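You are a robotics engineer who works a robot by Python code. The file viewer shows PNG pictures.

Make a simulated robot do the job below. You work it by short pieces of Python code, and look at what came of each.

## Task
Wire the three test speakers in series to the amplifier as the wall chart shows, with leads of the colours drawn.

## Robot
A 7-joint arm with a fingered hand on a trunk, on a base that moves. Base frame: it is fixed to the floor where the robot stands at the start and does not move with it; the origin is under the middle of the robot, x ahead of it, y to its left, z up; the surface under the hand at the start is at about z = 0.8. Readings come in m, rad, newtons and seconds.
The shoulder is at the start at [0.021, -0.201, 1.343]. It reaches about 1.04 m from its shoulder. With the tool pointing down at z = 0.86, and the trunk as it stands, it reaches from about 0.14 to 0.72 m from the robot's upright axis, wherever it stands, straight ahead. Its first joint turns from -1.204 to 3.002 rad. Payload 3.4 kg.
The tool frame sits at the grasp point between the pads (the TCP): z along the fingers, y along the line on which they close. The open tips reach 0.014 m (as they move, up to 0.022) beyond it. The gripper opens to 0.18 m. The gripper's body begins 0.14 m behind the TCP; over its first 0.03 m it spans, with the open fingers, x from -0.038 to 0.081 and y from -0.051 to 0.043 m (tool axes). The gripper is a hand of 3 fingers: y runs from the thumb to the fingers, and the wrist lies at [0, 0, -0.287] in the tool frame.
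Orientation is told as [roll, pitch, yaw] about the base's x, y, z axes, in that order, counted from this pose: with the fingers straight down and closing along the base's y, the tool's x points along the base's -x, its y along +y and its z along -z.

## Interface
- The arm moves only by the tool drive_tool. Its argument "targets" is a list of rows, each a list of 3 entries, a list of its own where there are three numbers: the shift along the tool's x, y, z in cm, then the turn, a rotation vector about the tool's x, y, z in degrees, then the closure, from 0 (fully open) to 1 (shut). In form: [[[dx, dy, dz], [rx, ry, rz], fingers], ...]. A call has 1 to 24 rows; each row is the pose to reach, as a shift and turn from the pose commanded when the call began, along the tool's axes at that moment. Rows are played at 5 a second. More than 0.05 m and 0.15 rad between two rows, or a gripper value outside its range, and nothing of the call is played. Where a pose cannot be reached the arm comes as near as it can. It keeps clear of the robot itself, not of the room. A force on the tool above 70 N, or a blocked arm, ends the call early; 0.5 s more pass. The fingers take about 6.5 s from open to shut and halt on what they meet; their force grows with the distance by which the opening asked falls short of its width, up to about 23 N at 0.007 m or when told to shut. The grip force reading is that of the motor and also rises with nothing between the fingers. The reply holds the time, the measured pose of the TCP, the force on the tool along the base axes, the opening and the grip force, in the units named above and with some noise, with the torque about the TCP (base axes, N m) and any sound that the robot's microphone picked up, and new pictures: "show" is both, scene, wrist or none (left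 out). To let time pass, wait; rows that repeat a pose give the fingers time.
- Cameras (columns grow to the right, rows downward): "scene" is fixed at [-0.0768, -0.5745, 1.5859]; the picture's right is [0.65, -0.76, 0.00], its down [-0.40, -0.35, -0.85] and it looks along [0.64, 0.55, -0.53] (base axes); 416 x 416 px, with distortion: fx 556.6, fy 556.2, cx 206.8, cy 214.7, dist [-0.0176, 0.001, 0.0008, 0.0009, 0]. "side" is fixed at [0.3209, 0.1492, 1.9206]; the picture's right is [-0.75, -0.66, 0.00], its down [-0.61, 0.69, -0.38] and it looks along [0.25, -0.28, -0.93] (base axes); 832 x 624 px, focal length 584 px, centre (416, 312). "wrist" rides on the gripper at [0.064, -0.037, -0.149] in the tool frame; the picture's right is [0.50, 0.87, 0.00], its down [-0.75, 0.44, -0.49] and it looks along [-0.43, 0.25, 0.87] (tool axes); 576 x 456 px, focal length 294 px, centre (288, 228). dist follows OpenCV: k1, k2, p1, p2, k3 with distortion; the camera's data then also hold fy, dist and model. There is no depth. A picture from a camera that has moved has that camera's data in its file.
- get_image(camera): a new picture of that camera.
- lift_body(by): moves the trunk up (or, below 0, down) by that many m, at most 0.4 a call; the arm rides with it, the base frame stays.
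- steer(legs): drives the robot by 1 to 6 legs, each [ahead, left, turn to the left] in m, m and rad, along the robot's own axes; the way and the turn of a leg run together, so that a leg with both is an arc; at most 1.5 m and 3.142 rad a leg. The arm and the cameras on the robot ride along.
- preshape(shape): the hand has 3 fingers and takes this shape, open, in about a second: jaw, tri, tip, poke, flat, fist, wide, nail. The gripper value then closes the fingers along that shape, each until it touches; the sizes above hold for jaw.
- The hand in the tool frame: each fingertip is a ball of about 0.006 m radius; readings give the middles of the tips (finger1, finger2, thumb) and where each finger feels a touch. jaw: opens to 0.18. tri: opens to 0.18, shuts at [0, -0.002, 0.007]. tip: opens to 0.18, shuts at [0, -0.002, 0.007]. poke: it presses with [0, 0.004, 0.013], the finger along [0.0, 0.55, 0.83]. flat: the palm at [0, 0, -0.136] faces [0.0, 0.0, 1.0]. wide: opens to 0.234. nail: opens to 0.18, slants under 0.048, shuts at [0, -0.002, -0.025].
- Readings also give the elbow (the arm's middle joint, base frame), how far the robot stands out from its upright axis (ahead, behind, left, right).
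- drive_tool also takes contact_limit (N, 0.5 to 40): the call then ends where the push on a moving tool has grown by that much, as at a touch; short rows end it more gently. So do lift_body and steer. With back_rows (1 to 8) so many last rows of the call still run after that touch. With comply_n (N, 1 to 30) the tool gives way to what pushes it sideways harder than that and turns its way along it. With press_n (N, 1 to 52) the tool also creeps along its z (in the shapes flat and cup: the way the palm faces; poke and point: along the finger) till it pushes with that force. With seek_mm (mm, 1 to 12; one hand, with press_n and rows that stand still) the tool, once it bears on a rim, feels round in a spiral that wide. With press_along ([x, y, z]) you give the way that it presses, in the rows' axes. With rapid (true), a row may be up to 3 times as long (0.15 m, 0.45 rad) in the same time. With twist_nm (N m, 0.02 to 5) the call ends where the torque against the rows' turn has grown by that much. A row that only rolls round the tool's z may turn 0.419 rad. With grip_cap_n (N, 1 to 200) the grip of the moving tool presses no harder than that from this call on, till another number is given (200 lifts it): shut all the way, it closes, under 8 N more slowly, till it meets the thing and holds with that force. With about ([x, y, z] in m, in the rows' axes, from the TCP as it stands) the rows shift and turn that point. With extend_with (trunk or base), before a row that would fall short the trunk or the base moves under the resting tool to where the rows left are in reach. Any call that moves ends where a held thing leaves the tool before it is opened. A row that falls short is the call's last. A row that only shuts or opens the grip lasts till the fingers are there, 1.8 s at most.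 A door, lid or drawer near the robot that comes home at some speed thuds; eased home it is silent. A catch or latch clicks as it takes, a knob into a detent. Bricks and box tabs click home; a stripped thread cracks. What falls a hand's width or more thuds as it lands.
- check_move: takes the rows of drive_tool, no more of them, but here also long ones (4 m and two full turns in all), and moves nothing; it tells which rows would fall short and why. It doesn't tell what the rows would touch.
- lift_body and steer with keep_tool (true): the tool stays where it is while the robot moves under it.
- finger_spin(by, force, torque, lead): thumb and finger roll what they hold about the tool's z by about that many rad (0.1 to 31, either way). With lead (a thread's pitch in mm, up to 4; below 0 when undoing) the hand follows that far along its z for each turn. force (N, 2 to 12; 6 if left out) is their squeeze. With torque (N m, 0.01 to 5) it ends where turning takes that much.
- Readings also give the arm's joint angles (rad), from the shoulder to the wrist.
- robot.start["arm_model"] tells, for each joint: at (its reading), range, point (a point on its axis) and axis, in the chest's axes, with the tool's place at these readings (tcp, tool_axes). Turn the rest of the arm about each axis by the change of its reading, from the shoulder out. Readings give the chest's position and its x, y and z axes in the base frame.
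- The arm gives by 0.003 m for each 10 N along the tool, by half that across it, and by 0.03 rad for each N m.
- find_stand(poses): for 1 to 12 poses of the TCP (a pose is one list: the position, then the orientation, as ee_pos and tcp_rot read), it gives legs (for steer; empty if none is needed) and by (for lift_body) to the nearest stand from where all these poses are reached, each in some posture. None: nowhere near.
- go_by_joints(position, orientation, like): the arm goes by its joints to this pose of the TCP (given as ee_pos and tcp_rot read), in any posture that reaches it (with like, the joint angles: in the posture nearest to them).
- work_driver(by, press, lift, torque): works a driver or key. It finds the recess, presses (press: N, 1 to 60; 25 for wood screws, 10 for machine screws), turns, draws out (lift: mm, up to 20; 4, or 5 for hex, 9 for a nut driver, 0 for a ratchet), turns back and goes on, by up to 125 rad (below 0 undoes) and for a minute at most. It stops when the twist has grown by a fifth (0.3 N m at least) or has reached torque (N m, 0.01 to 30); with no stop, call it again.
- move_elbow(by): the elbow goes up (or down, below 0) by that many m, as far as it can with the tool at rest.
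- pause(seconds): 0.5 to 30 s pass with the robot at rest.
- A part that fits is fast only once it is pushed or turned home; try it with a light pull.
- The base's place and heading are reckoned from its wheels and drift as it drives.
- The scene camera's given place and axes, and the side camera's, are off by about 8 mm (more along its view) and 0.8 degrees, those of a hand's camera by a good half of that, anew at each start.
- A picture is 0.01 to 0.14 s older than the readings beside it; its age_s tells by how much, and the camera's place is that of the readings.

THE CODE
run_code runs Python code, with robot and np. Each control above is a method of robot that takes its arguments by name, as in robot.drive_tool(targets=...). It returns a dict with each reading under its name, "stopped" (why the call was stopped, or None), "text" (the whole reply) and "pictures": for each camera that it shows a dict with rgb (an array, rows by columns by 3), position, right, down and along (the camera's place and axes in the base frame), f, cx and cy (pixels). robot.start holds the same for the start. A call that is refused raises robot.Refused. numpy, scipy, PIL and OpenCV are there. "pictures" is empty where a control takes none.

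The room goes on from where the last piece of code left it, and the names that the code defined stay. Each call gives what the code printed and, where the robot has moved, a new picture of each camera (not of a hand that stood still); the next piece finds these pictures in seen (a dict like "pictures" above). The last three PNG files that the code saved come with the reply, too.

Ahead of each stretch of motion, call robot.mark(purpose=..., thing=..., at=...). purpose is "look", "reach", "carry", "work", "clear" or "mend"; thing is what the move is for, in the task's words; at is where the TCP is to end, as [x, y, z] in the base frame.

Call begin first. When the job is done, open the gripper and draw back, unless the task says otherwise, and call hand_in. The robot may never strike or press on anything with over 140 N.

Request:
begin()

```text
The code runs in /workdir/runs/start0.
clock: 0.0
ee_pos: [0.3556, -0.4507, 1.1734]
tcp_rot: [0.0, 0.0, 0.001]
contact_force: [-0.3, -0.9, -0.7]
torque: [0.01, 0.01, -0.01]
gripper_width: 0.1797
gripper_force: 0.1
shape: jaw
fingertips: [[0.0819, 0.0481, 0.0064], [-0.0833, 0.0482, 0.0067], [0.0, -0.0961, 0.0066]]
joint angles: [1.632, 1.616, -1.243, 2.286, 1.822, -1.864, -0.866]
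elbow: [0.0334, -0.5865, 1.3547]
trunk travel left (down, up): [-0.449, 0.093]
robot x, y, heading: [-0.0005, 0.0007, 0.0]
stands out: [0.448, 0.257, 0.239, 0.667]
chest position: [0.0033, -0.0073, 1.3443]
chest axes: [[1.0, 0.0, -0.006], [0.0, 1.0, 0.006], [0.006, -0.006, 1.0]]
at 0 s; pictures: scene, wrist, side
```

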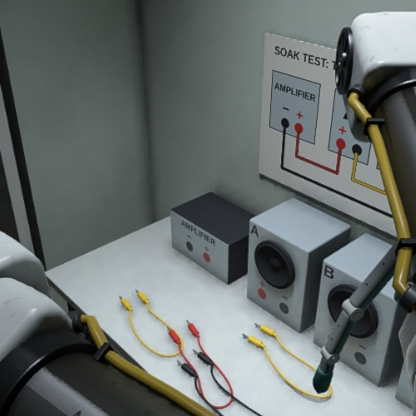

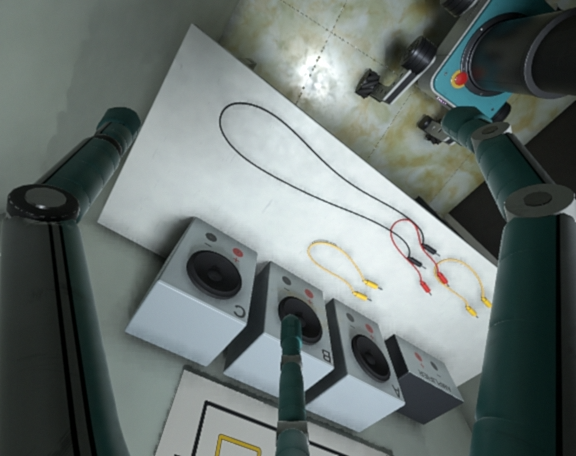

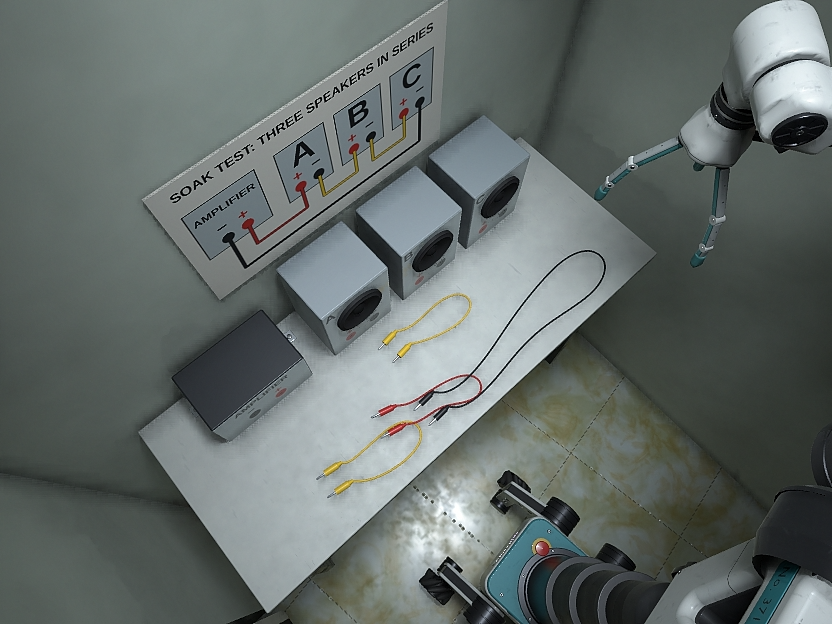

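```python
import numpy as np, cv2, json
from PIL import Image
S=robot.start
print({k:v for k,v in S.items() if k not in('pictures','text')})
for k,p in S['pictures'].items():
    print(k,{a:b for a,b in p.items() if a!='rgb'})
def crop(p,x0,y0,x1,y1,s,name):
    im=p['rgb'] if isinstance(p,dict) else p
    c=cv2.resize(np.ascontiguousarray(im[y0:y1,x0:x1]),None,fx=s,fy=s,interpolation=cv2.INTER_CUBIC)
    Image.fromarray(c).save(name)
P=S['pictures']
crop(P['side'],130,0,470,310,3,'a.png')
crop(P['side'],290,230,630,520,4,'b.png')
crop(P['scene'],100,180,416,416,4,'c.png')
```

```text
{'stopped': None, 'clock': 0.0, 'ee_pos': [0.3556, -0.4507, 1.1734], 'tcp_rot': [0.0, 0.0, 0.001], 'contact_force': [-0.3, -0.9, -0.7], 'torque': [0.01, 0.01, -0.01], 'gripper_width': 0.1797, 'gripper_force': 0.1, 'shape': 'jaw', 'fingertips': [[0.0819, 0.0481, 0.0064], [-0.0833, 0.0482, 0.0067], [0.0, -0.0961, 0.0066]], 'joint angles': [1.632, 1.616, -1.243, 2.286, 1.822, -1.864, -0.866], 'elbow': [0.0334, -0.5865, 1.3547], 'trunk travel left (down, up)': [-0.449, 0.093], 'robot x, y, heading': [-0.0005, 0.0007, 0.0], 'stands out': [0.448, 0.257, 0.239, 0.667], 'chest position': [0.0033, -0.0073, 1.3443], 'chest axes': [[1.0, 0.0, -0.006], [0.0, 1.0, 0.006], [0.006, -0.006, 1.0]], 'arm_model': {'at': [1.63188, 1.61687, -1.24302, 2.28603, 1.82265, -1.86314, -0.86656], 'range': [[-1.15192, 2.96706], [-0.40143, 2.56563], [-2.56563, 2.56563], [0.03491, 2.51327], [-2.86234, 2.86234], [-2.00713, 2.00713], [-3.00197, 3.00197]], 'point': [[0.0183, -0.118, 0.0013], [0.0183, -0.1929, 0.0017], [0.013, -0.3082, 0.0021], [0.0303, -0.5787, 0.0152], [0.1313, -0.5328, 0.0557], [0.3501, -0.4327, 0.1255], [0.3504, -0.4334, 0.0705]], 'axis': [[0.0, -1.0, 0.006], [0.0623, -0.006, -0.998], [-0.046, -0.9989, 0.0031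], [-0.38, 0.0204, 0.9248], [0.7277, 0.6238, 0.2853], [0.6477, -0.7618, 0.0135], [0.0064, -0.0123, -0.9999]], 'slides': [False, False, False, False, False, False, False], 'tcp': [0.3519, -0.4362, -0.1617], 'tool_axes': [[-1.0, -0.0004, -0.0064], [-0.0003, 0.9999, -0.0123], [0.0064, -0.0123, -0.9999]]}}
scene {'position': array([-0.0768, -0.5745,  1.5859]), 'right': array([ 0.6541, -0.7564,  0.    ]), 'down': array([-0.4019, -0.3476, -0.8471]), 'along': array([ 0.6408,  0.5541, -0.5314]), 'f': 556.6, 'cx': 206.8, 'cy': 214.7, 'fy': 556.2, 'dist': array([-0.0176,  0.001 ,  0.0008,  0.0009,  0.    ]), 'model': 'radial', 'age_s': 0.061}
wrist {'position': array([ 0.2929, -0.4867,  1.3215]), 'right': array([-5.00e-01,  8.66e-01,  4.00e-04]), 'down': array([0.7544, 0.4353, 0.4914]), 'along': array([ 0.4253,  0.246 , -0.871 ]), 'f': 293.8, 'cx': 288.0, 'cy': 228.0, 'age_s': 0.034}
side {'position': array([0.3209, 0.1492, 1.9206]), 'right': array([-0.7501, -0.6613,  0.    ]), 'down': array([-0.6121,  0.6942, -0.3786]), 'along': array([ 0.2504, -0.284 , -0.9256]), 'f': 584.3, 'cx': 416.0, 'cy': 312.0, 'age_s': 0.091}
at 0 s; pictures: a.png, b.png, c.png
```

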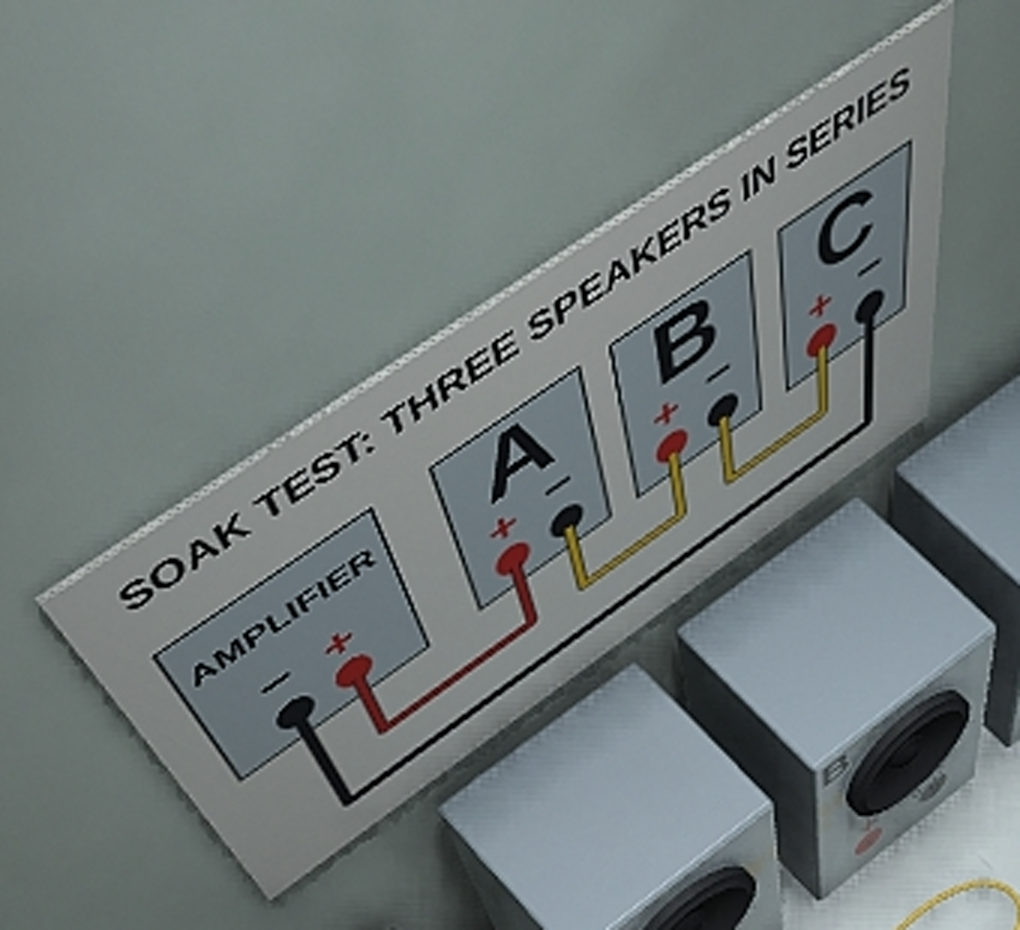

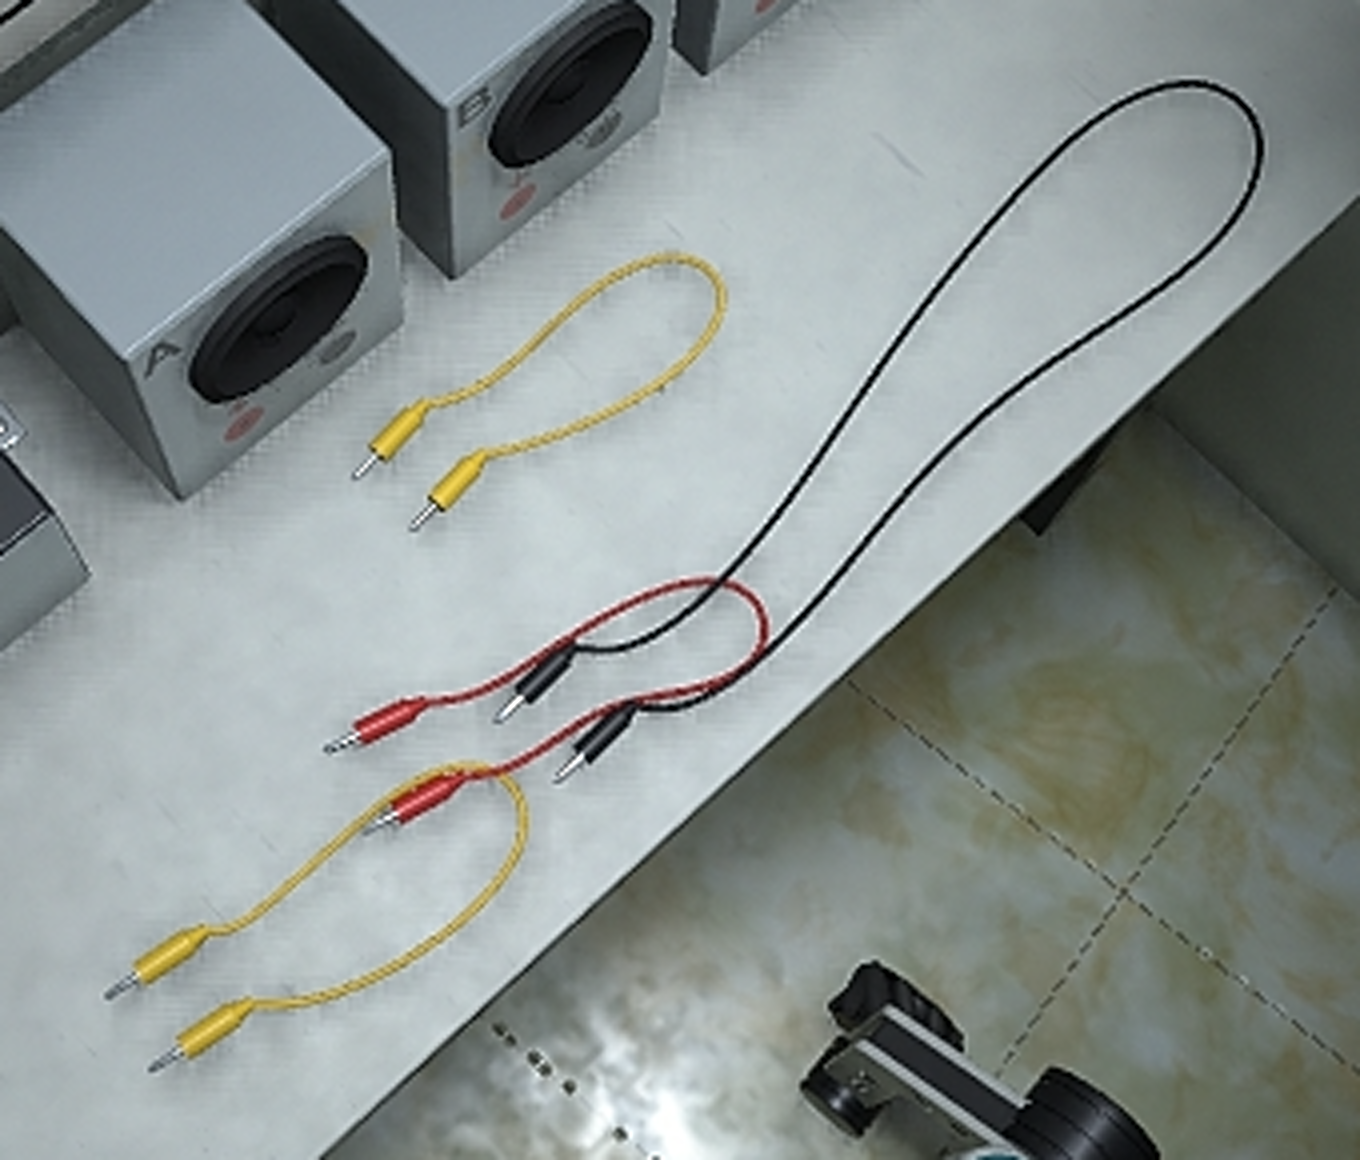

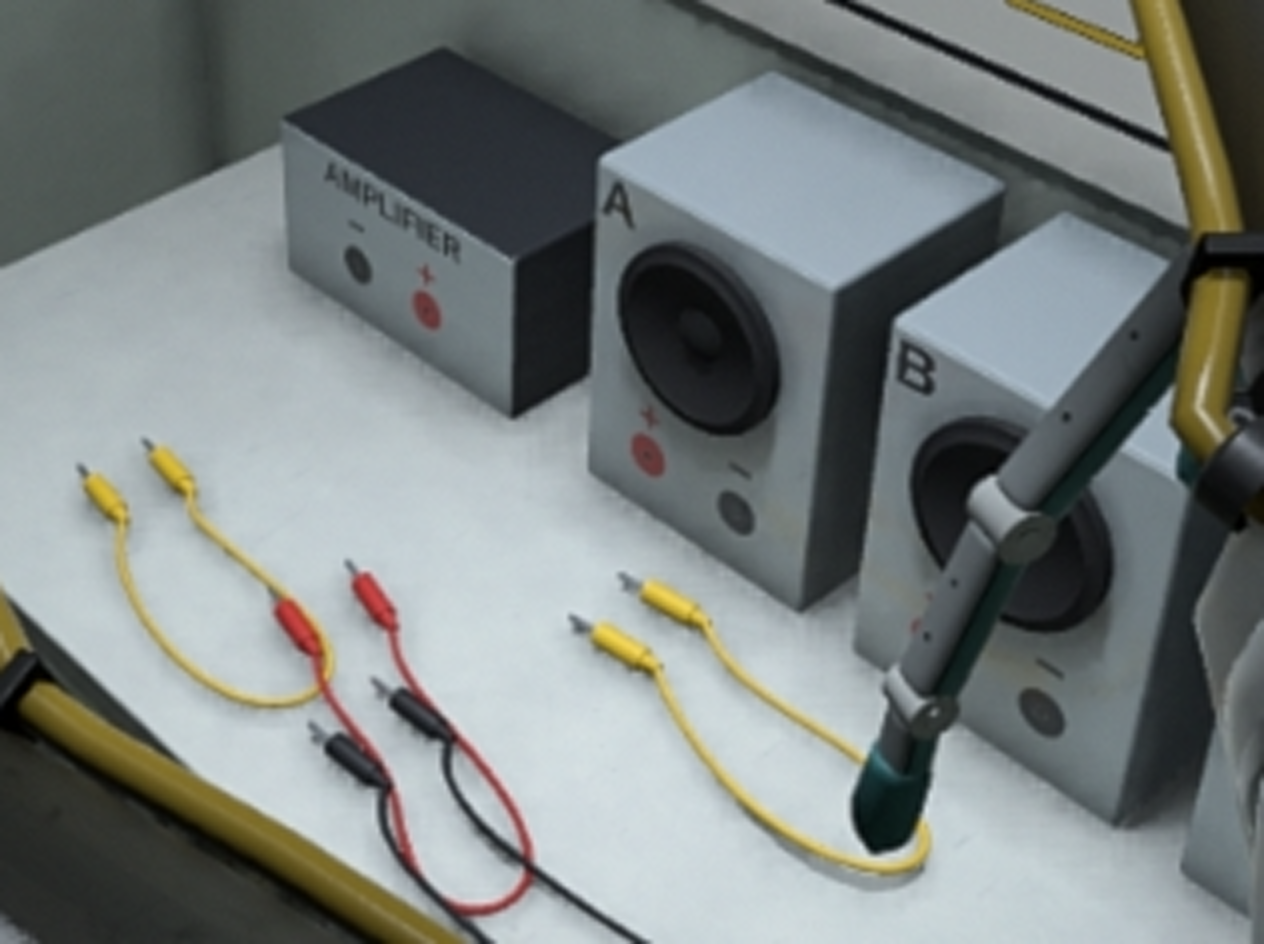

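```python
def grab(cam,n=6):
    ims=[];
    for i in range(n):
        r=robot.get_image(camera=cam)
        p=r['pictures'][cam]; ims.append(p['rgb'].astype(np.float32))
    q=dict(p); q['rgb']=np.clip(np.mean(ims,0)+.5,0,255).astype(np.uint8); q['f32']=np.mean(ims,0)
    return q,r
W0,r=grab('wrist'); print({k:v for k,v in r.items() if k!='pictures'})
SC0,_=grab('scene'); SD0,_=grab('side')
print({a:b for a,b in W0.items() if a not in('rgb','f32')})
crop(W0,110,190,330,400,6,'a.png')
crop(W0,290,190,510,430,6,'b.png')
crop(SD0,160,280,400,460,6,'c.png')
```

```text
{'stopped': None, 'text': 'taken', 'taken': ''}
{'position': array([ 0.2929, -0.4867,  1.3215]), 'right': array([-5.00e-01,  8.66e-01,  4.00e-04]), 'down': array([0.7544, 0.4353, 0.4914]), 'along': array([ 0.4253,  0.246 , -0.871 ]), 'f': 293.8, 'cx': 288.0, 'cy': 228.0, 'age_s': 0.034}
at 0 s; pictures: a.png, b.png, c.png
```

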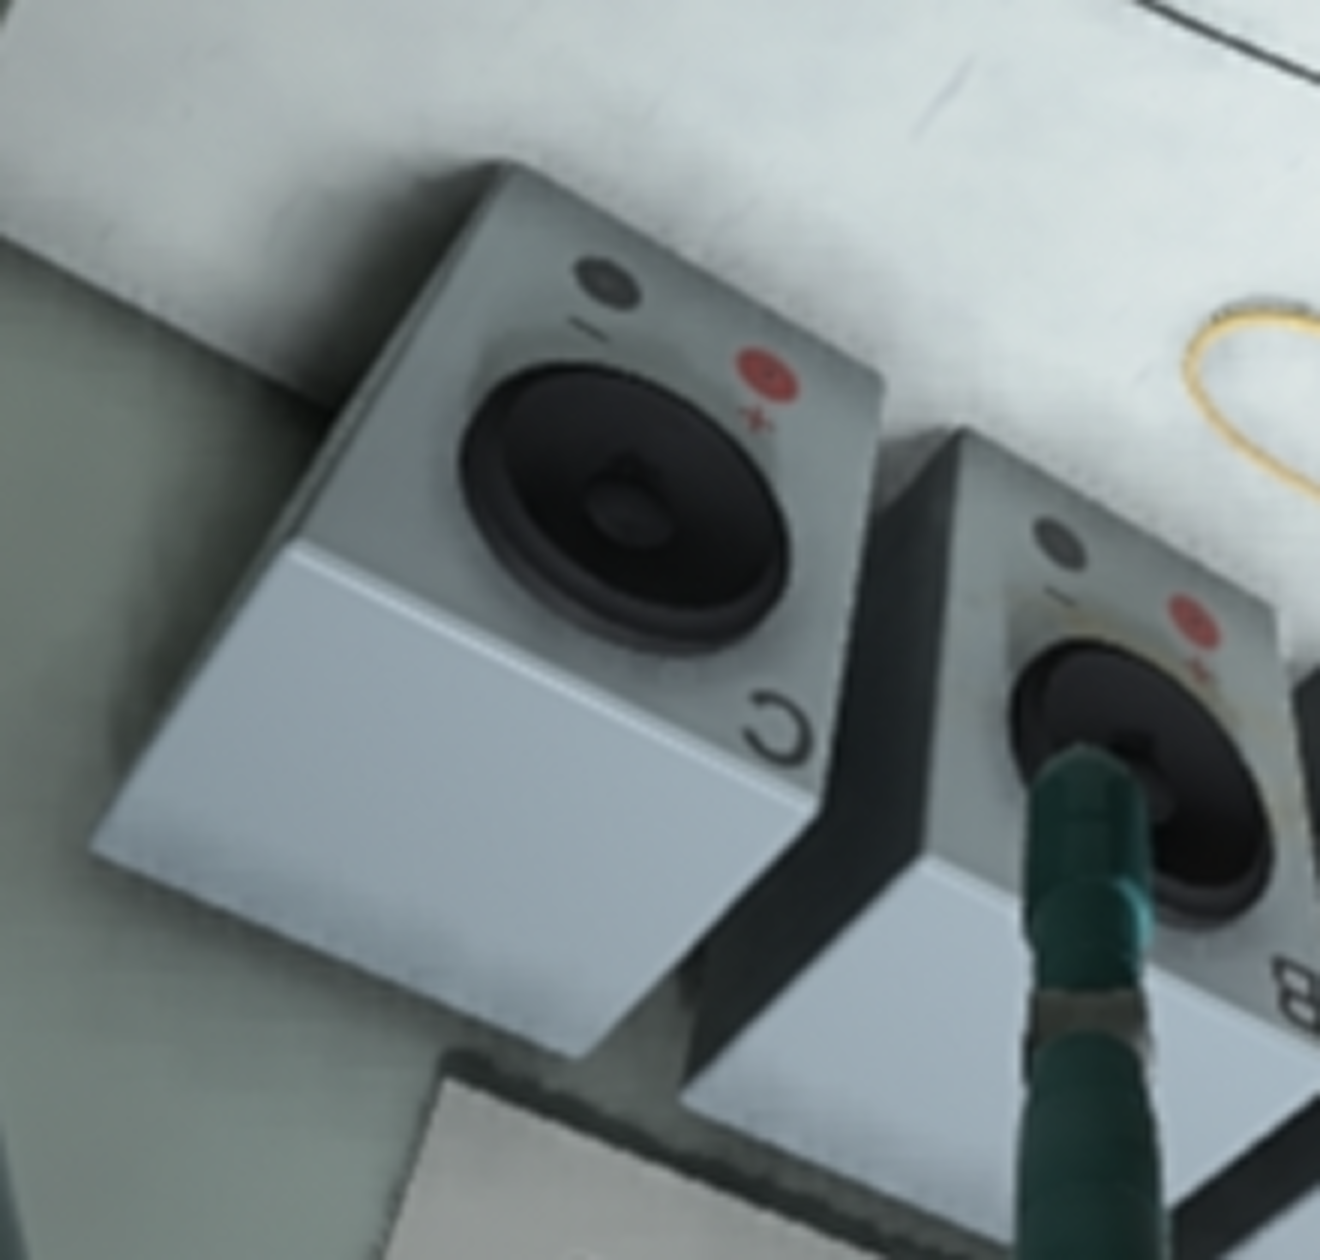

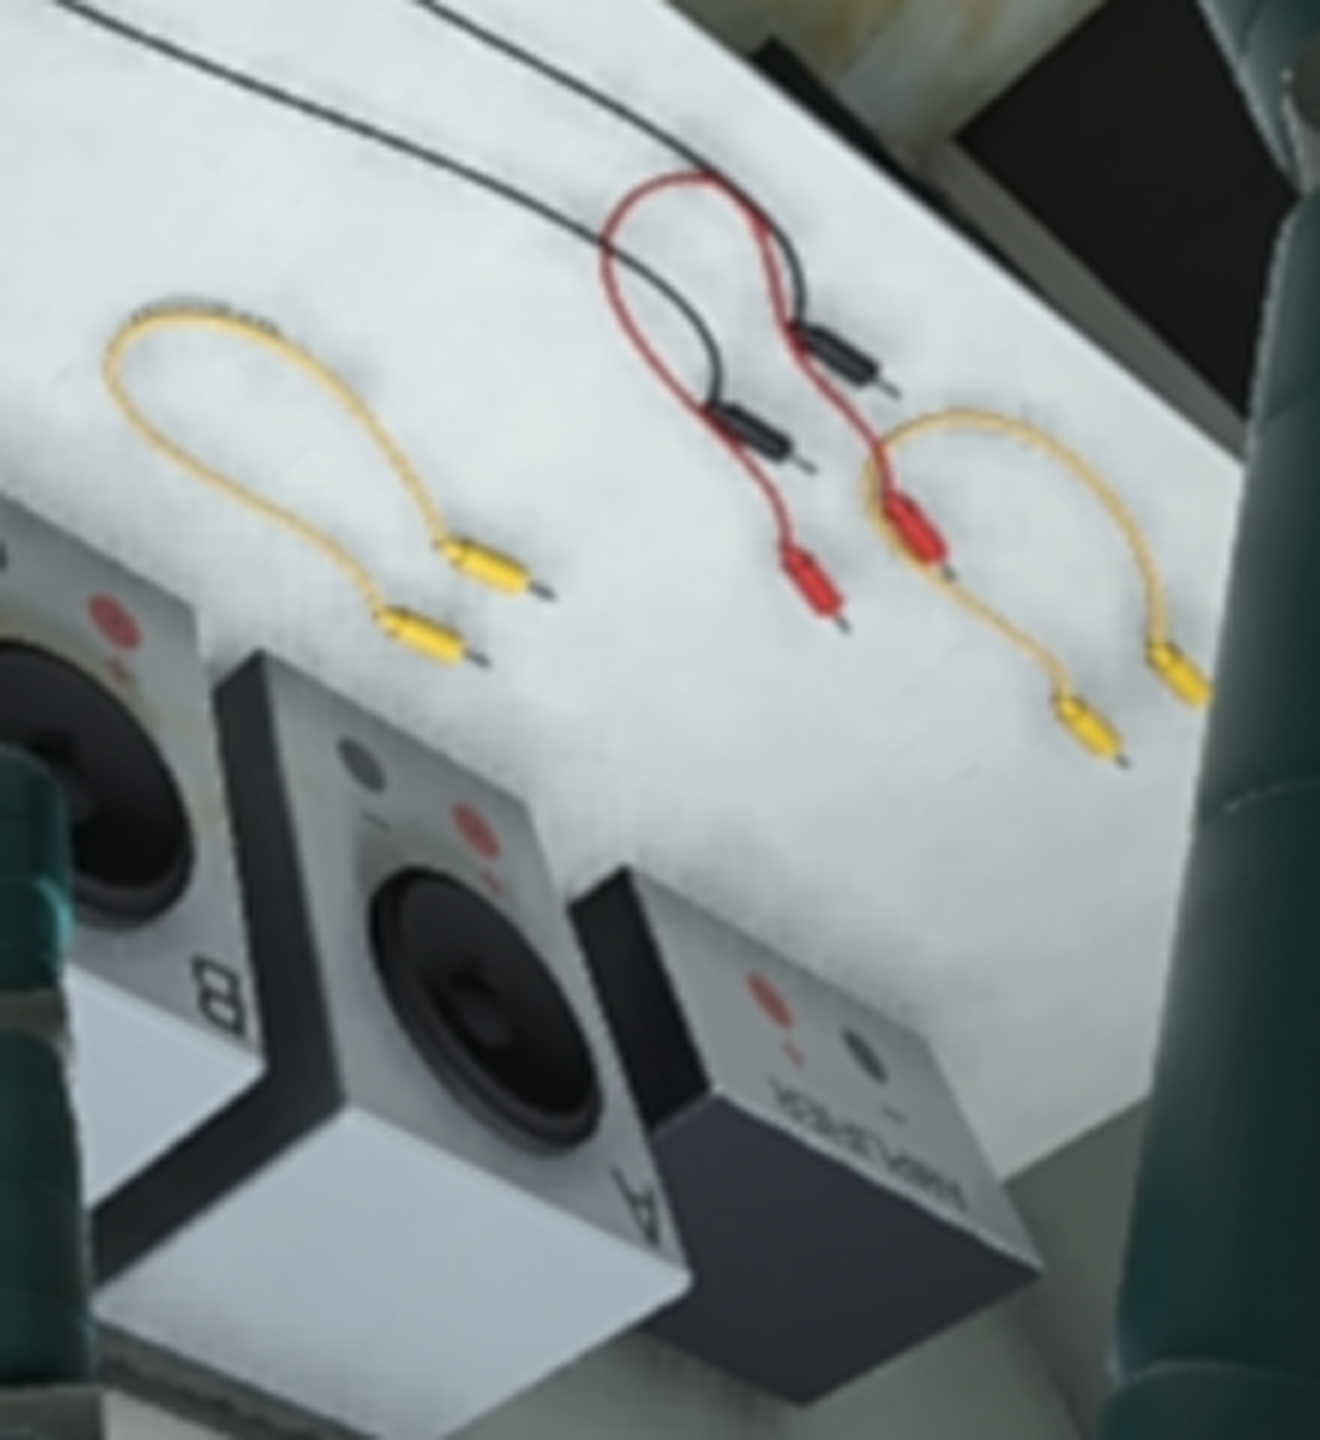

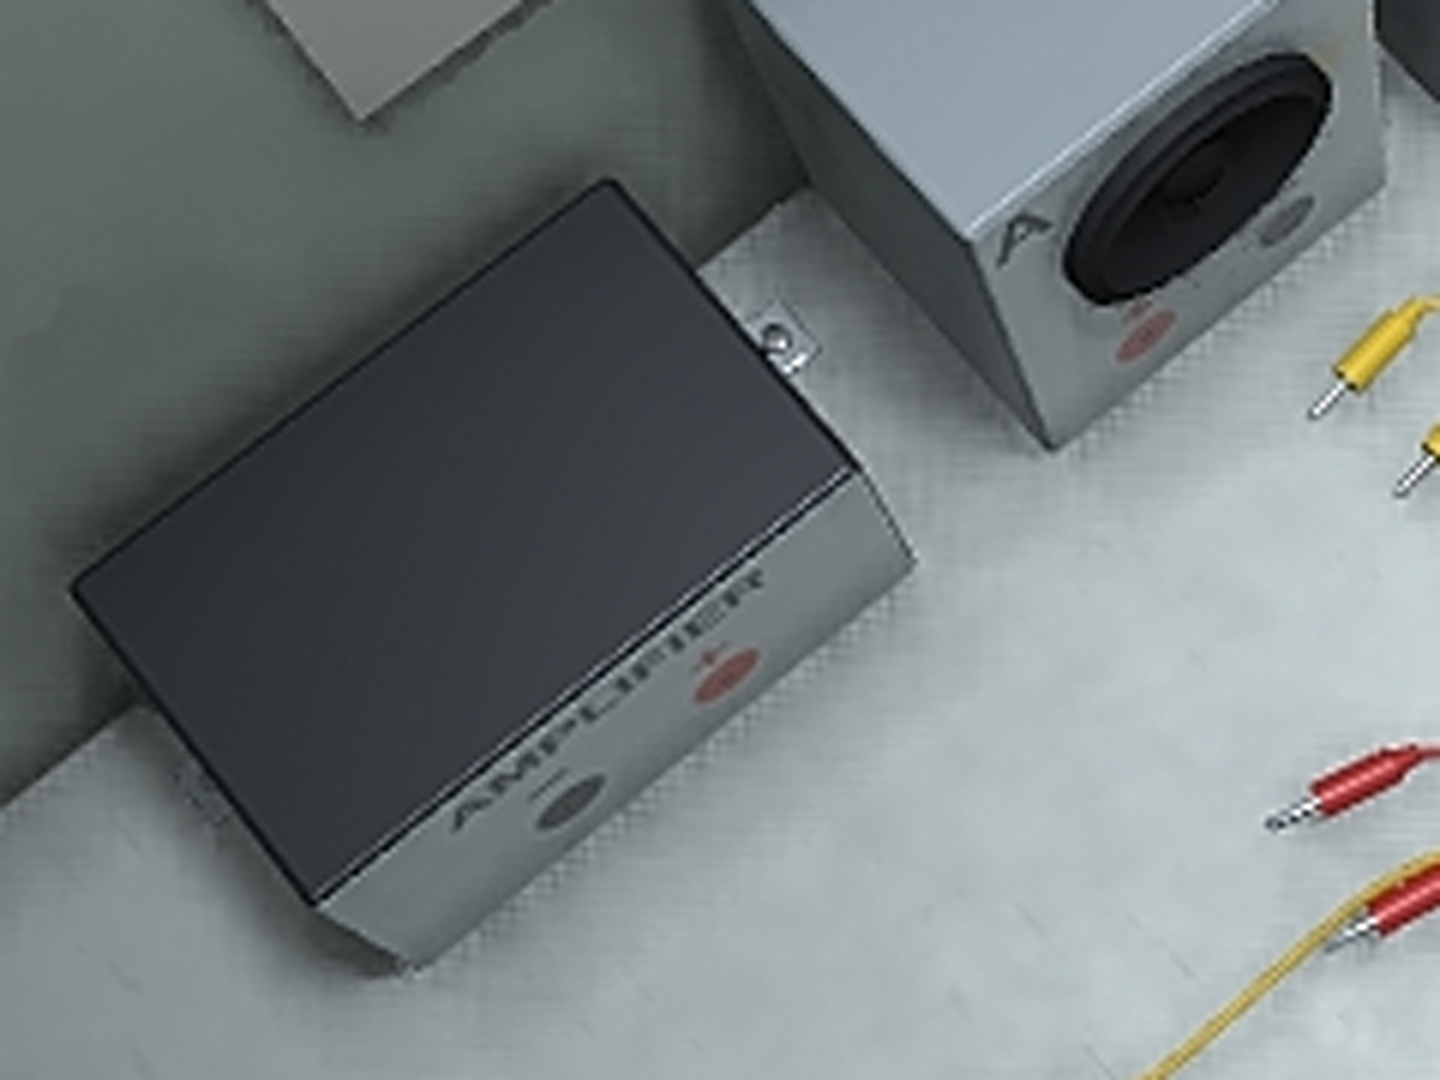

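```python
crop(SD0,340,100,560,310,6,'a.png')
crop(SD0,300,320,480,510,7,'b.png')
crop(SC0,160,180,400,400,6,'c.png')
```

```text
at 0 s; pictures: a.png, b.png, c.png
```

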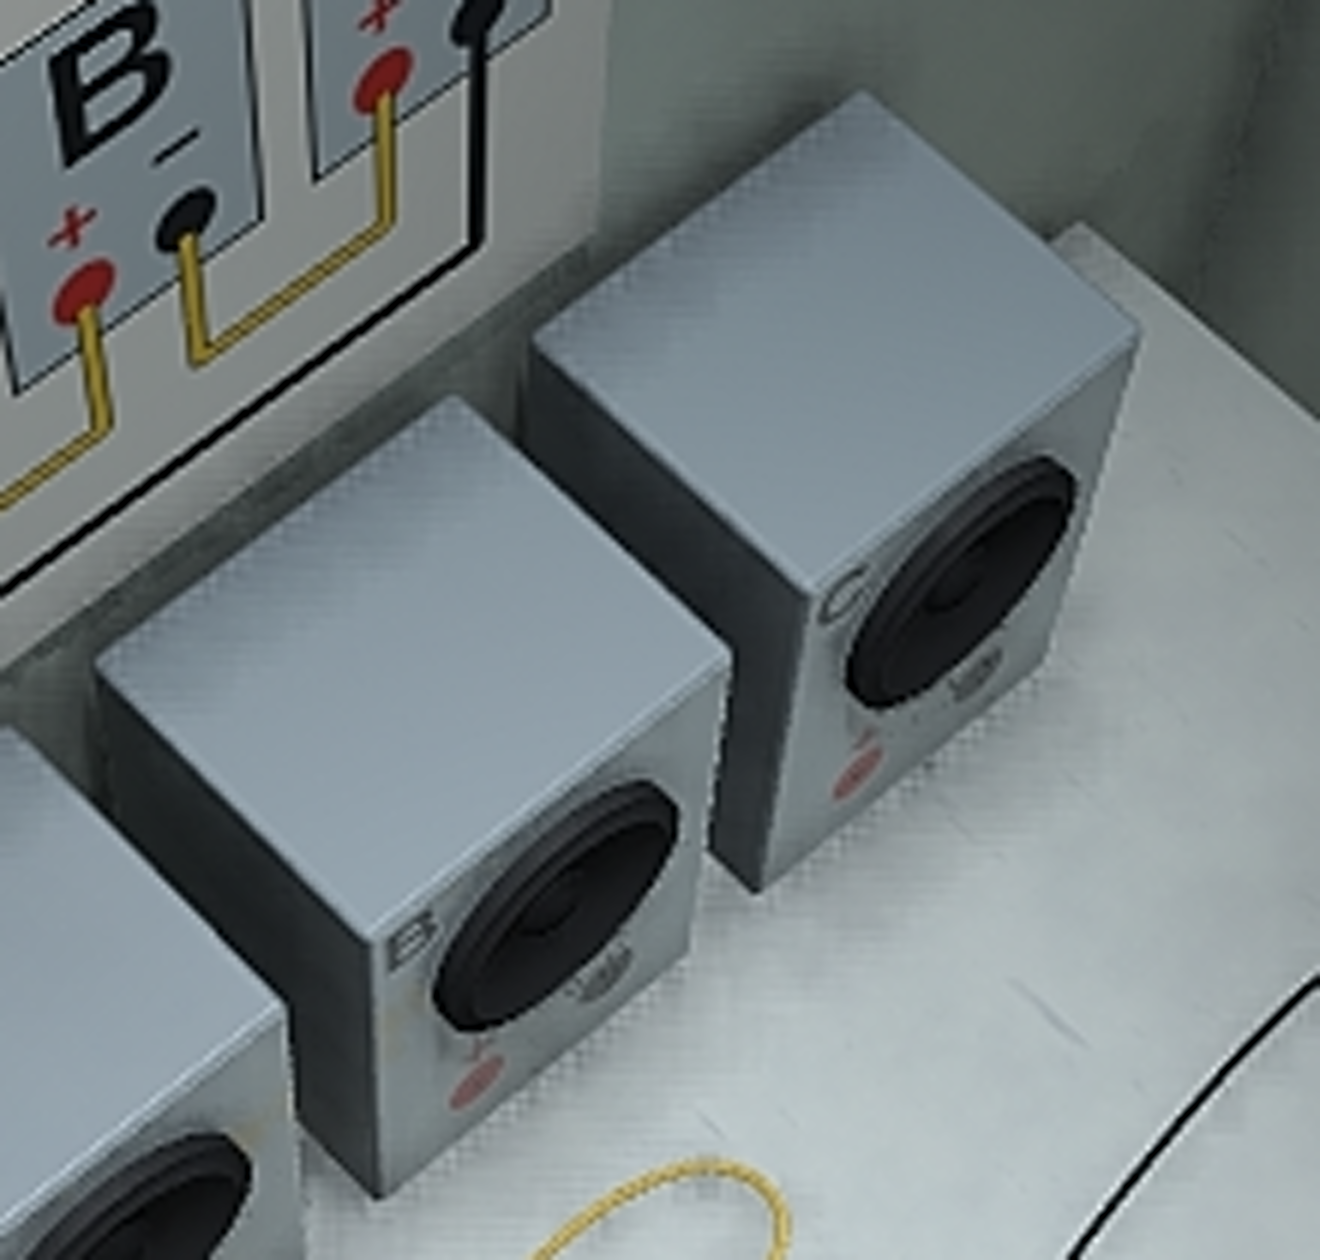

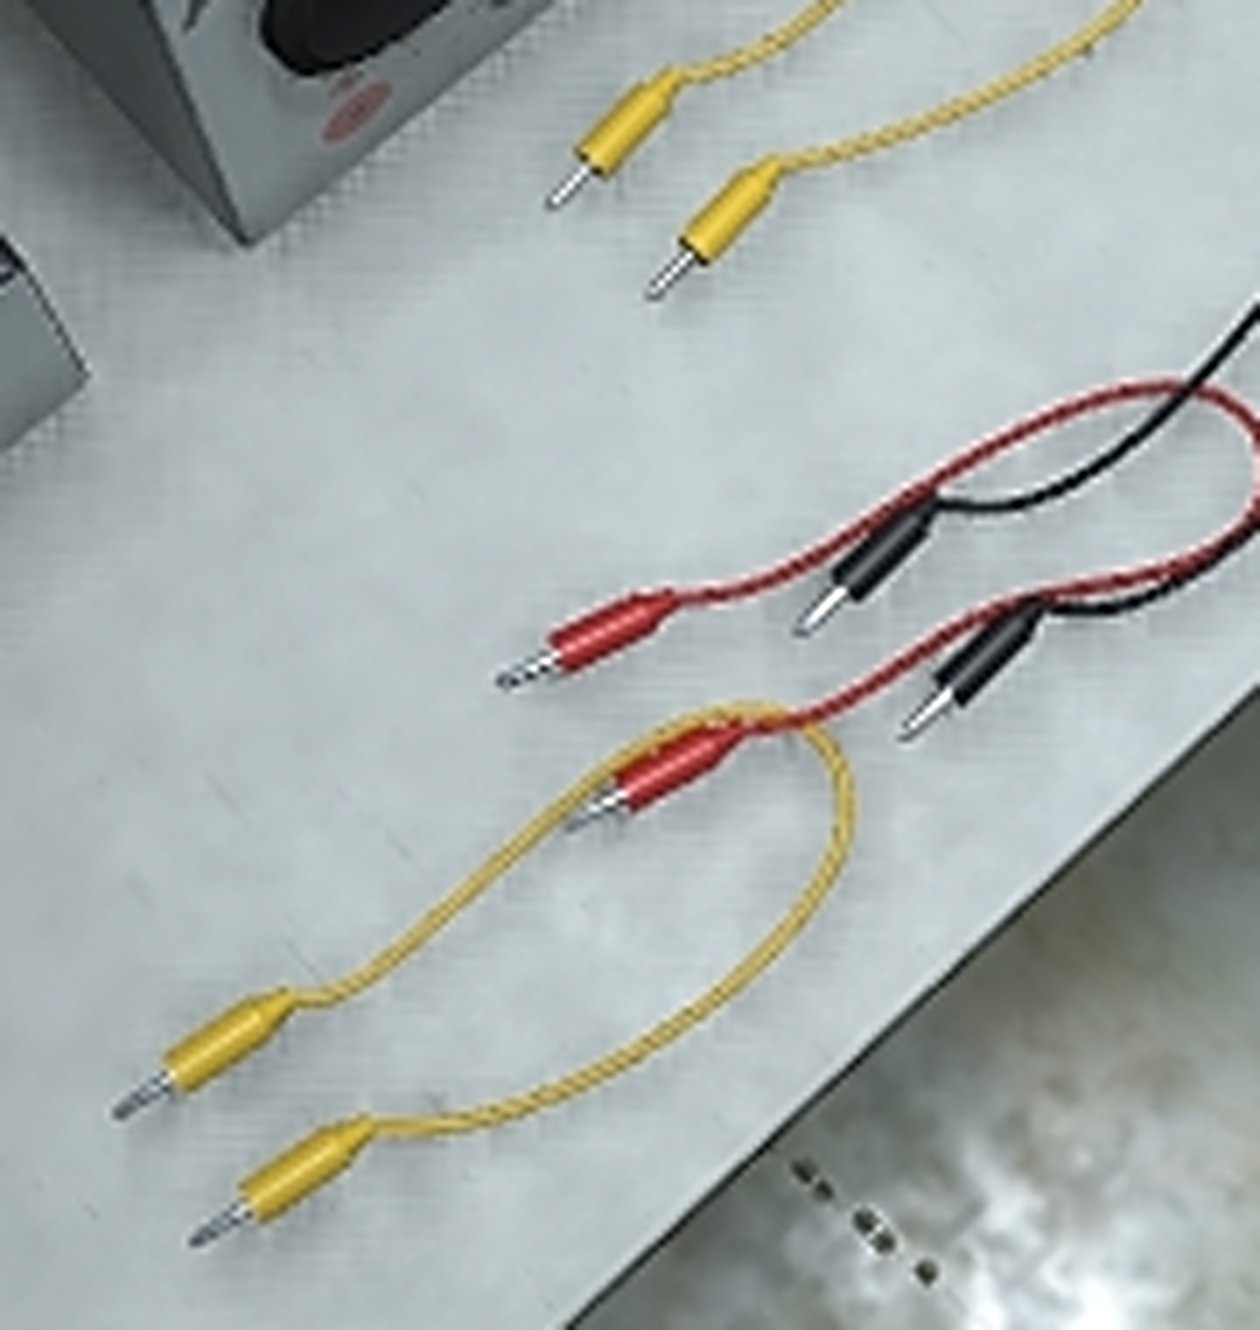

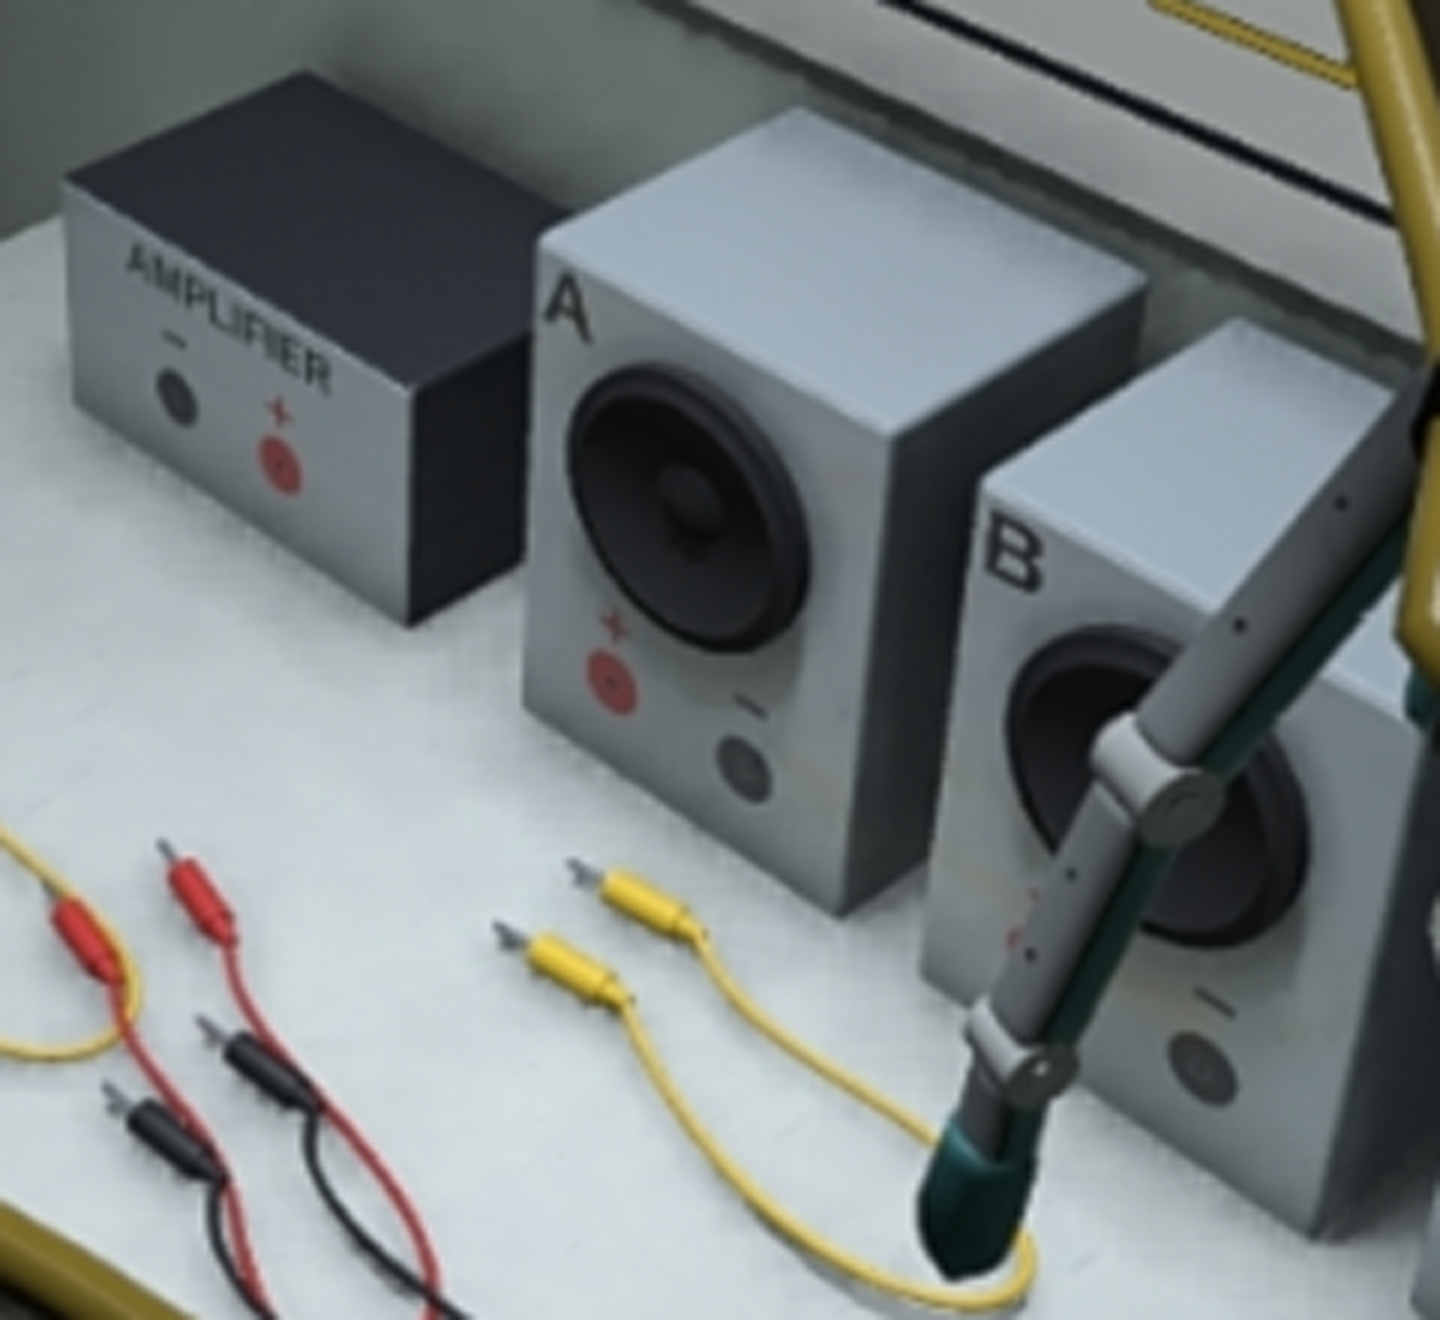

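```python
from scipy.spatial.transform import Rotation as Rot
from scipy.optimize import least_squares
np.set_printoptions(precision=4,suppress=True,linewidth=160)
R0=np.diag([-1.,1,-1])
def rpy2R(r): return Rot.from_euler('xyz',r).as_matrix()@R0
def R2rpy(R): return Rot.from_matrix(R@R0.T).as_euler('xyz')
def camR(p):
    M=np.stack([p['right'],p['down'],p['along']],1); u,_,vt=np.linalg.svd(M); return u@vt
OBS=[]  # (view, name, u, v, sigma)
VIEWS={'scene':dict(cam='scene',p=SC0),'side':dict(cam='side',p=SD0),'w0':dict(cam='wrist',p=W0)}
def addobs(view,x0,y0,s,d,sig=0.4):
    for k,(u,v) in d.items(): OBS.append((view,k,x0+u/s,y0+v/s,sig))
addobs('scene',160,180,6,{'amp_ftL':(63,180),'amp_ftR':(413,390),'amp_fbR':(410,629),'amp_fbL':(74,407),'amp_ktL':(305,69),'amp-':(177,397),'amp+':(280,465),'A_ftL':(537,238),'A_ftR':(892,436),'A_ktL':(798,105),'A_ktR':(1147,277),'A_fbL':(523,708),'A_fbR':(840,920),'A+':(611,681),'A-':(744,768),'B_ftL':(981,481),'B_ktL':(1238,316),'B_fbL':(920,973),'B_fbR':(1315,1243),'B-':(1203,1069),'y1a':(570,862),'y1b':(495,926),'ra':(160,843),'ka':(199,1018),'kb':(105,1085)})
addobs('scene',100,180,4,{'y2a':(145,440),'y2b':(80,466)})
addobs('side',160,280,6,{'amp_ftL':(314,907),'amp_ftR':(860,467),'amp_fbR':(916,563),'amp_fbL':(412,972),'amp_ktL':(70,590),'amp-':(571,802),'amp+':(727,677),'A_ftL':(970,240),'A_fbL':(1053,453),'A_fbR':(1385,185),'A+':(1145,336),'A-':(1286,221)})
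addobs('side',340,100,6,{'A_ftR':(285,1003),'A_ktR':(15,728),'B_ftL':(369,937),'B_ftR':(732,652),'B_ktL':(96,664),'B_ktR':(453,394),'B_fbL':(379,1201),'B_fbR':(690,950),'B+':(477,1082),'B-':(606,975),'C_ftL':(808,594),'C_ftR':(1141,329),'C_ktL':(532,339),'C_ktR':(864,90),'C_fbL':(758,895),'C_fbR':(1043,662),'C+':(857,773),'C-':(976,674)})
addobs('side',130,0,3,{'A_ktL':(440,810)})
addobs('side',300,320,7,{'y1a':(548,208),'y1b':(648,298),'ra':(498,684),'rb':(566,829),'ka':(797,633),'kb':(901,739),'y2a':(114,1116),'y2b':(190,1245)})
addobs('w0',110,190,6,{'C_fbR':(510,160),'C_fbL':(886,380),'C_ftR':(294,543),'C_ftL':(820,808),'C_ktR':(89,850),'C_ktL':(579,1059),'C-':(607,283),'C+':(767,375),'B_fbR':(964,426),'B_fbL':(1273,607),'B_ftR':(926,856),'B_ktR':(680,1101),'B-':(1060,543),'B+':(1195,622)})
addobs('w0',290,190,6,{'B_ftL':(265,1065),'A_fbR':(262,649),'A_fbL':(525,802),'A_ftR':(347,1106),'A_ftL':(692,1279),'A-':(361,764),'A+':(475,832),'amp_fbR':(628,865),'amp_ftR':(714,1090),'amp_ftL':(1043,1271),'amp_fbL':(925,1037),'amp_ktL':(805,1408),'amp+':(771,1001),'amp-':(865,1055),'y1a':(490,663),'y1b':(553,597),'ra':(850,631),'rb':(955,580),'ka':(816,470),'kb':(900,394),'y2a':(1128,765)})
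CAL={'scene':np.zeros(6),'side':np.zeros(6),'wrist':np.zeros(6)}
def campose(p,cam,cal=None):
    c=(CAL if cal is None else cal)[cam]
    R=camR(p); return np.array(p['position'])+R@c[:3], R@Rot.from_rotvec(c[3:6]).as_matrix()
def projc(p,Xc):
    x=Xc[...,0]/Xc[...,2]; y=Xc[...,1]/Xc[...,2]
    if 'dist' in p:
        k1,k2,p1,p2,k3=p['dist']; r2=x*x+y*y; g=1+k1*r2+k2*r2**2
        x,y=x*g+2*p1*x*y+p2*(r2+2*x*x), y*g+p1*(r2+2*y*y)+2*p2*x*y
    return np.stack([p['cx']+p['f']*x,p['cy']+p.get('fy',p['f'])*y],-1)
def proj(p,cam,X,cal=None):
    t,R=campose(p,cam,cal); return projc(p,(np.asarray(X)-t)@R)
def ray(p,cam,uv,cal=None):
    t,R=campose(p,cam,cal)
    x=np.array([(uv[0]-p['cx'])/p['f'],(uv[1]-p['cy'])/p.get('fy',p['f']),1.])
    if 'dist' in p:
        for i in range(5):
            e=projc(p,x)-uv; x[:2]-=e/p['f']
    d=R@x; return t,d/np.linalg.norm(d)
def tri(rays):
    A=sum(np.eye(3)-np.outer(d,d) for t,d in rays); b=sum((np.eye(3)-np.outer(d,d))@t for t,d in rays)
    return np.linalg.solve(A,b)
def onz(p,cam,uv,z):
    t,d=ray(p,cam,uv); return t+d*(z-t[2])/d[2]
def BA(extra=None,verbose=True):
    global CAL,PT,ZT
    names=sorted({o[1] for o in OBS if sum(q[1]==o[1] for q in OBS)>=2})
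    X0=np.array([tri([ray(VIEWS[o[0]]['p'],VIEWS[o[0]]['cam'],o[2:4]) for o in OBS if o[1]==n]) for n in names])
    ix={n:i for i,n in enumerate(names)}
    byv={v:[o for o in OBS if o[0]==v and o[1] in ix] for v in VIEWS}
    def un(x): return {'scene':x[0:6],'side':x[6:12],'wrist':x[12:18]},x[18],x[19:].reshape(-1,3)
    def f(x):
        cal,zt,X=un(x); r=[]
        for v,os in byv.items():
            if not os: continue
            uv=proj(VIEWS[v]['p'],VIEWS[v]['cam'],X[[ix[o[1]] for o in os]],cal)
            r+=list(((uv-np.array([o[2:4] for o in os]))/np.array([o[4] for o in os])[:,None]).ravel())
        for c,k in(('scene',1),('side',1),('wrist',.55)):
            r+=list(cal[c][:3]/(k*np.array([.005,.005,.008])))+list(cal[c][3:]/(k*.009))
        for n in names:
            if '_fb' in n:
                r.append((X[ix[n],2]-zt)/.0007)
                m=n.replace('_fb','_ft')
                if m in ix: r+=list((X[ix[n],:2]-X[ix[m],:2])/.001)
        tops=[X[ix[n],2] for n in names if n[0] in 'ABC' and len(n)==5 and n[3]=='t']
        r+=list((np.array(tops)-np.mean(tops))/.0007)
        so=[X[ix[n],2] for n in names if n[0] in 'ABC' and len(n)==2]
        r+=list((np.array(so)-np.mean(so))/.0003)
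        if extra: r+=list(extra(cal,zt,{n:X[i] for n,i in ix.items()}))
        return np.array(r)
    x0=np.r_[CAL['scene'],CAL['side'],CAL['wrist'],.8,X0.ravel()]
    s=least_squares(f,x0,loss='soft_l1',x_scale=.001)
    CAL,ZT,X=un(s.x); PT={n:X[i] for n,i in ix.items()}
    if verbose:
        print('rms',np.sqrt(np.mean(s.fun**2)),'ZT',ZT); print(CAL)
    return s
s=BA()
for n in PT: print(n,PT[n])
```

```text
rms 0.546919806891673 ZT 0.8042587964128413
{'scene': array([ 0.0013, -0.0009,  0.0185,  0.0092, -0.02  ,  0.0035]), 'side': array([-0.0015,  0.0045,  0.0005, -0.0047,  0.0036, -0.0022]), 'wrist': array([-0.0008, -0.0007, -0.0041,  0.0009,  0.0011,  0.0045])}
A+ [ 0.6656 -0.0529  0.8422]
A- [ 0.6583 -0.1128  0.8422]
A_fbL [ 0.6716 -0.0107  0.8039]
A_fbR [ 0.6545 -0.1553  0.8043]
A_ftL [ 0.6713 -0.0108  1.0003]
A_ftR [ 0.6545 -0.157   0.9997]
A_ktL [ 0.7965 -0.0256  1.0004]
A_ktR [ 0.7783 -0.1715  1.0004]
B+ [ 0.6442 -0.2319  0.8422]
B- [ 0.6371 -0.2915  0.8421]
B_fbL [ 0.6508 -0.189   0.8043]
B_fbR [ 0.6331 -0.3349  0.8042]
B_ftL [ 0.6507 -0.1894  1.0001]
B_ftR [ 0.6331 -0.3349  1.0002]
B_ktL [ 0.7759 -0.2042  1.0004]
B_ktR [ 0.7595 -0.3497  1.0002]
C+ [ 0.6232 -0.4107  0.8421]
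C- [ 0.6167 -0.4701  0.8421]
C_fbL [ 0.6296 -0.3673  0.8045]
C_fbR [ 0.6126 -0.5133  0.8042]
C_ftL [ 0.6298 -0.367   1.0003]
C_ftR [ 0.6125 -0.5127  1.0002]
C_ktL [ 0.7553 -0.3825  1.0003]
C_ktR [ 0.738  -0.5274  1.0007]
amp+ [0.6845 0.1156 0.843 ]
amp- [0.6917 0.1748 0.8431]
amp_fbL [0.7018 0.2439 0.8039]
amp_fbR [0.6785 0.0472 0.8048]
amp_ftL [0.7019 0.2429 0.9096]
amp_ftR [0.6785 0.047  0.9108]
amp_ktL [0.8264 0.2282 0.9108]
ka [ 0.4807 -0.0304  0.8092]
kb [ 0.4406 -0.0275  0.8091]
ra [0.532  0.0344 0.8093]
rb [0.4922 0.0508 0.81  ]
y1a [ 0.615  -0.0749  0.8083]
y1b [ 0.576  -0.0742  0.8074]
y2a [0.53   0.1839 0.8091]
y2b [0.4926 0.1937 0.8089]
at 0 s; pictures: none, as the robot has not moved
```

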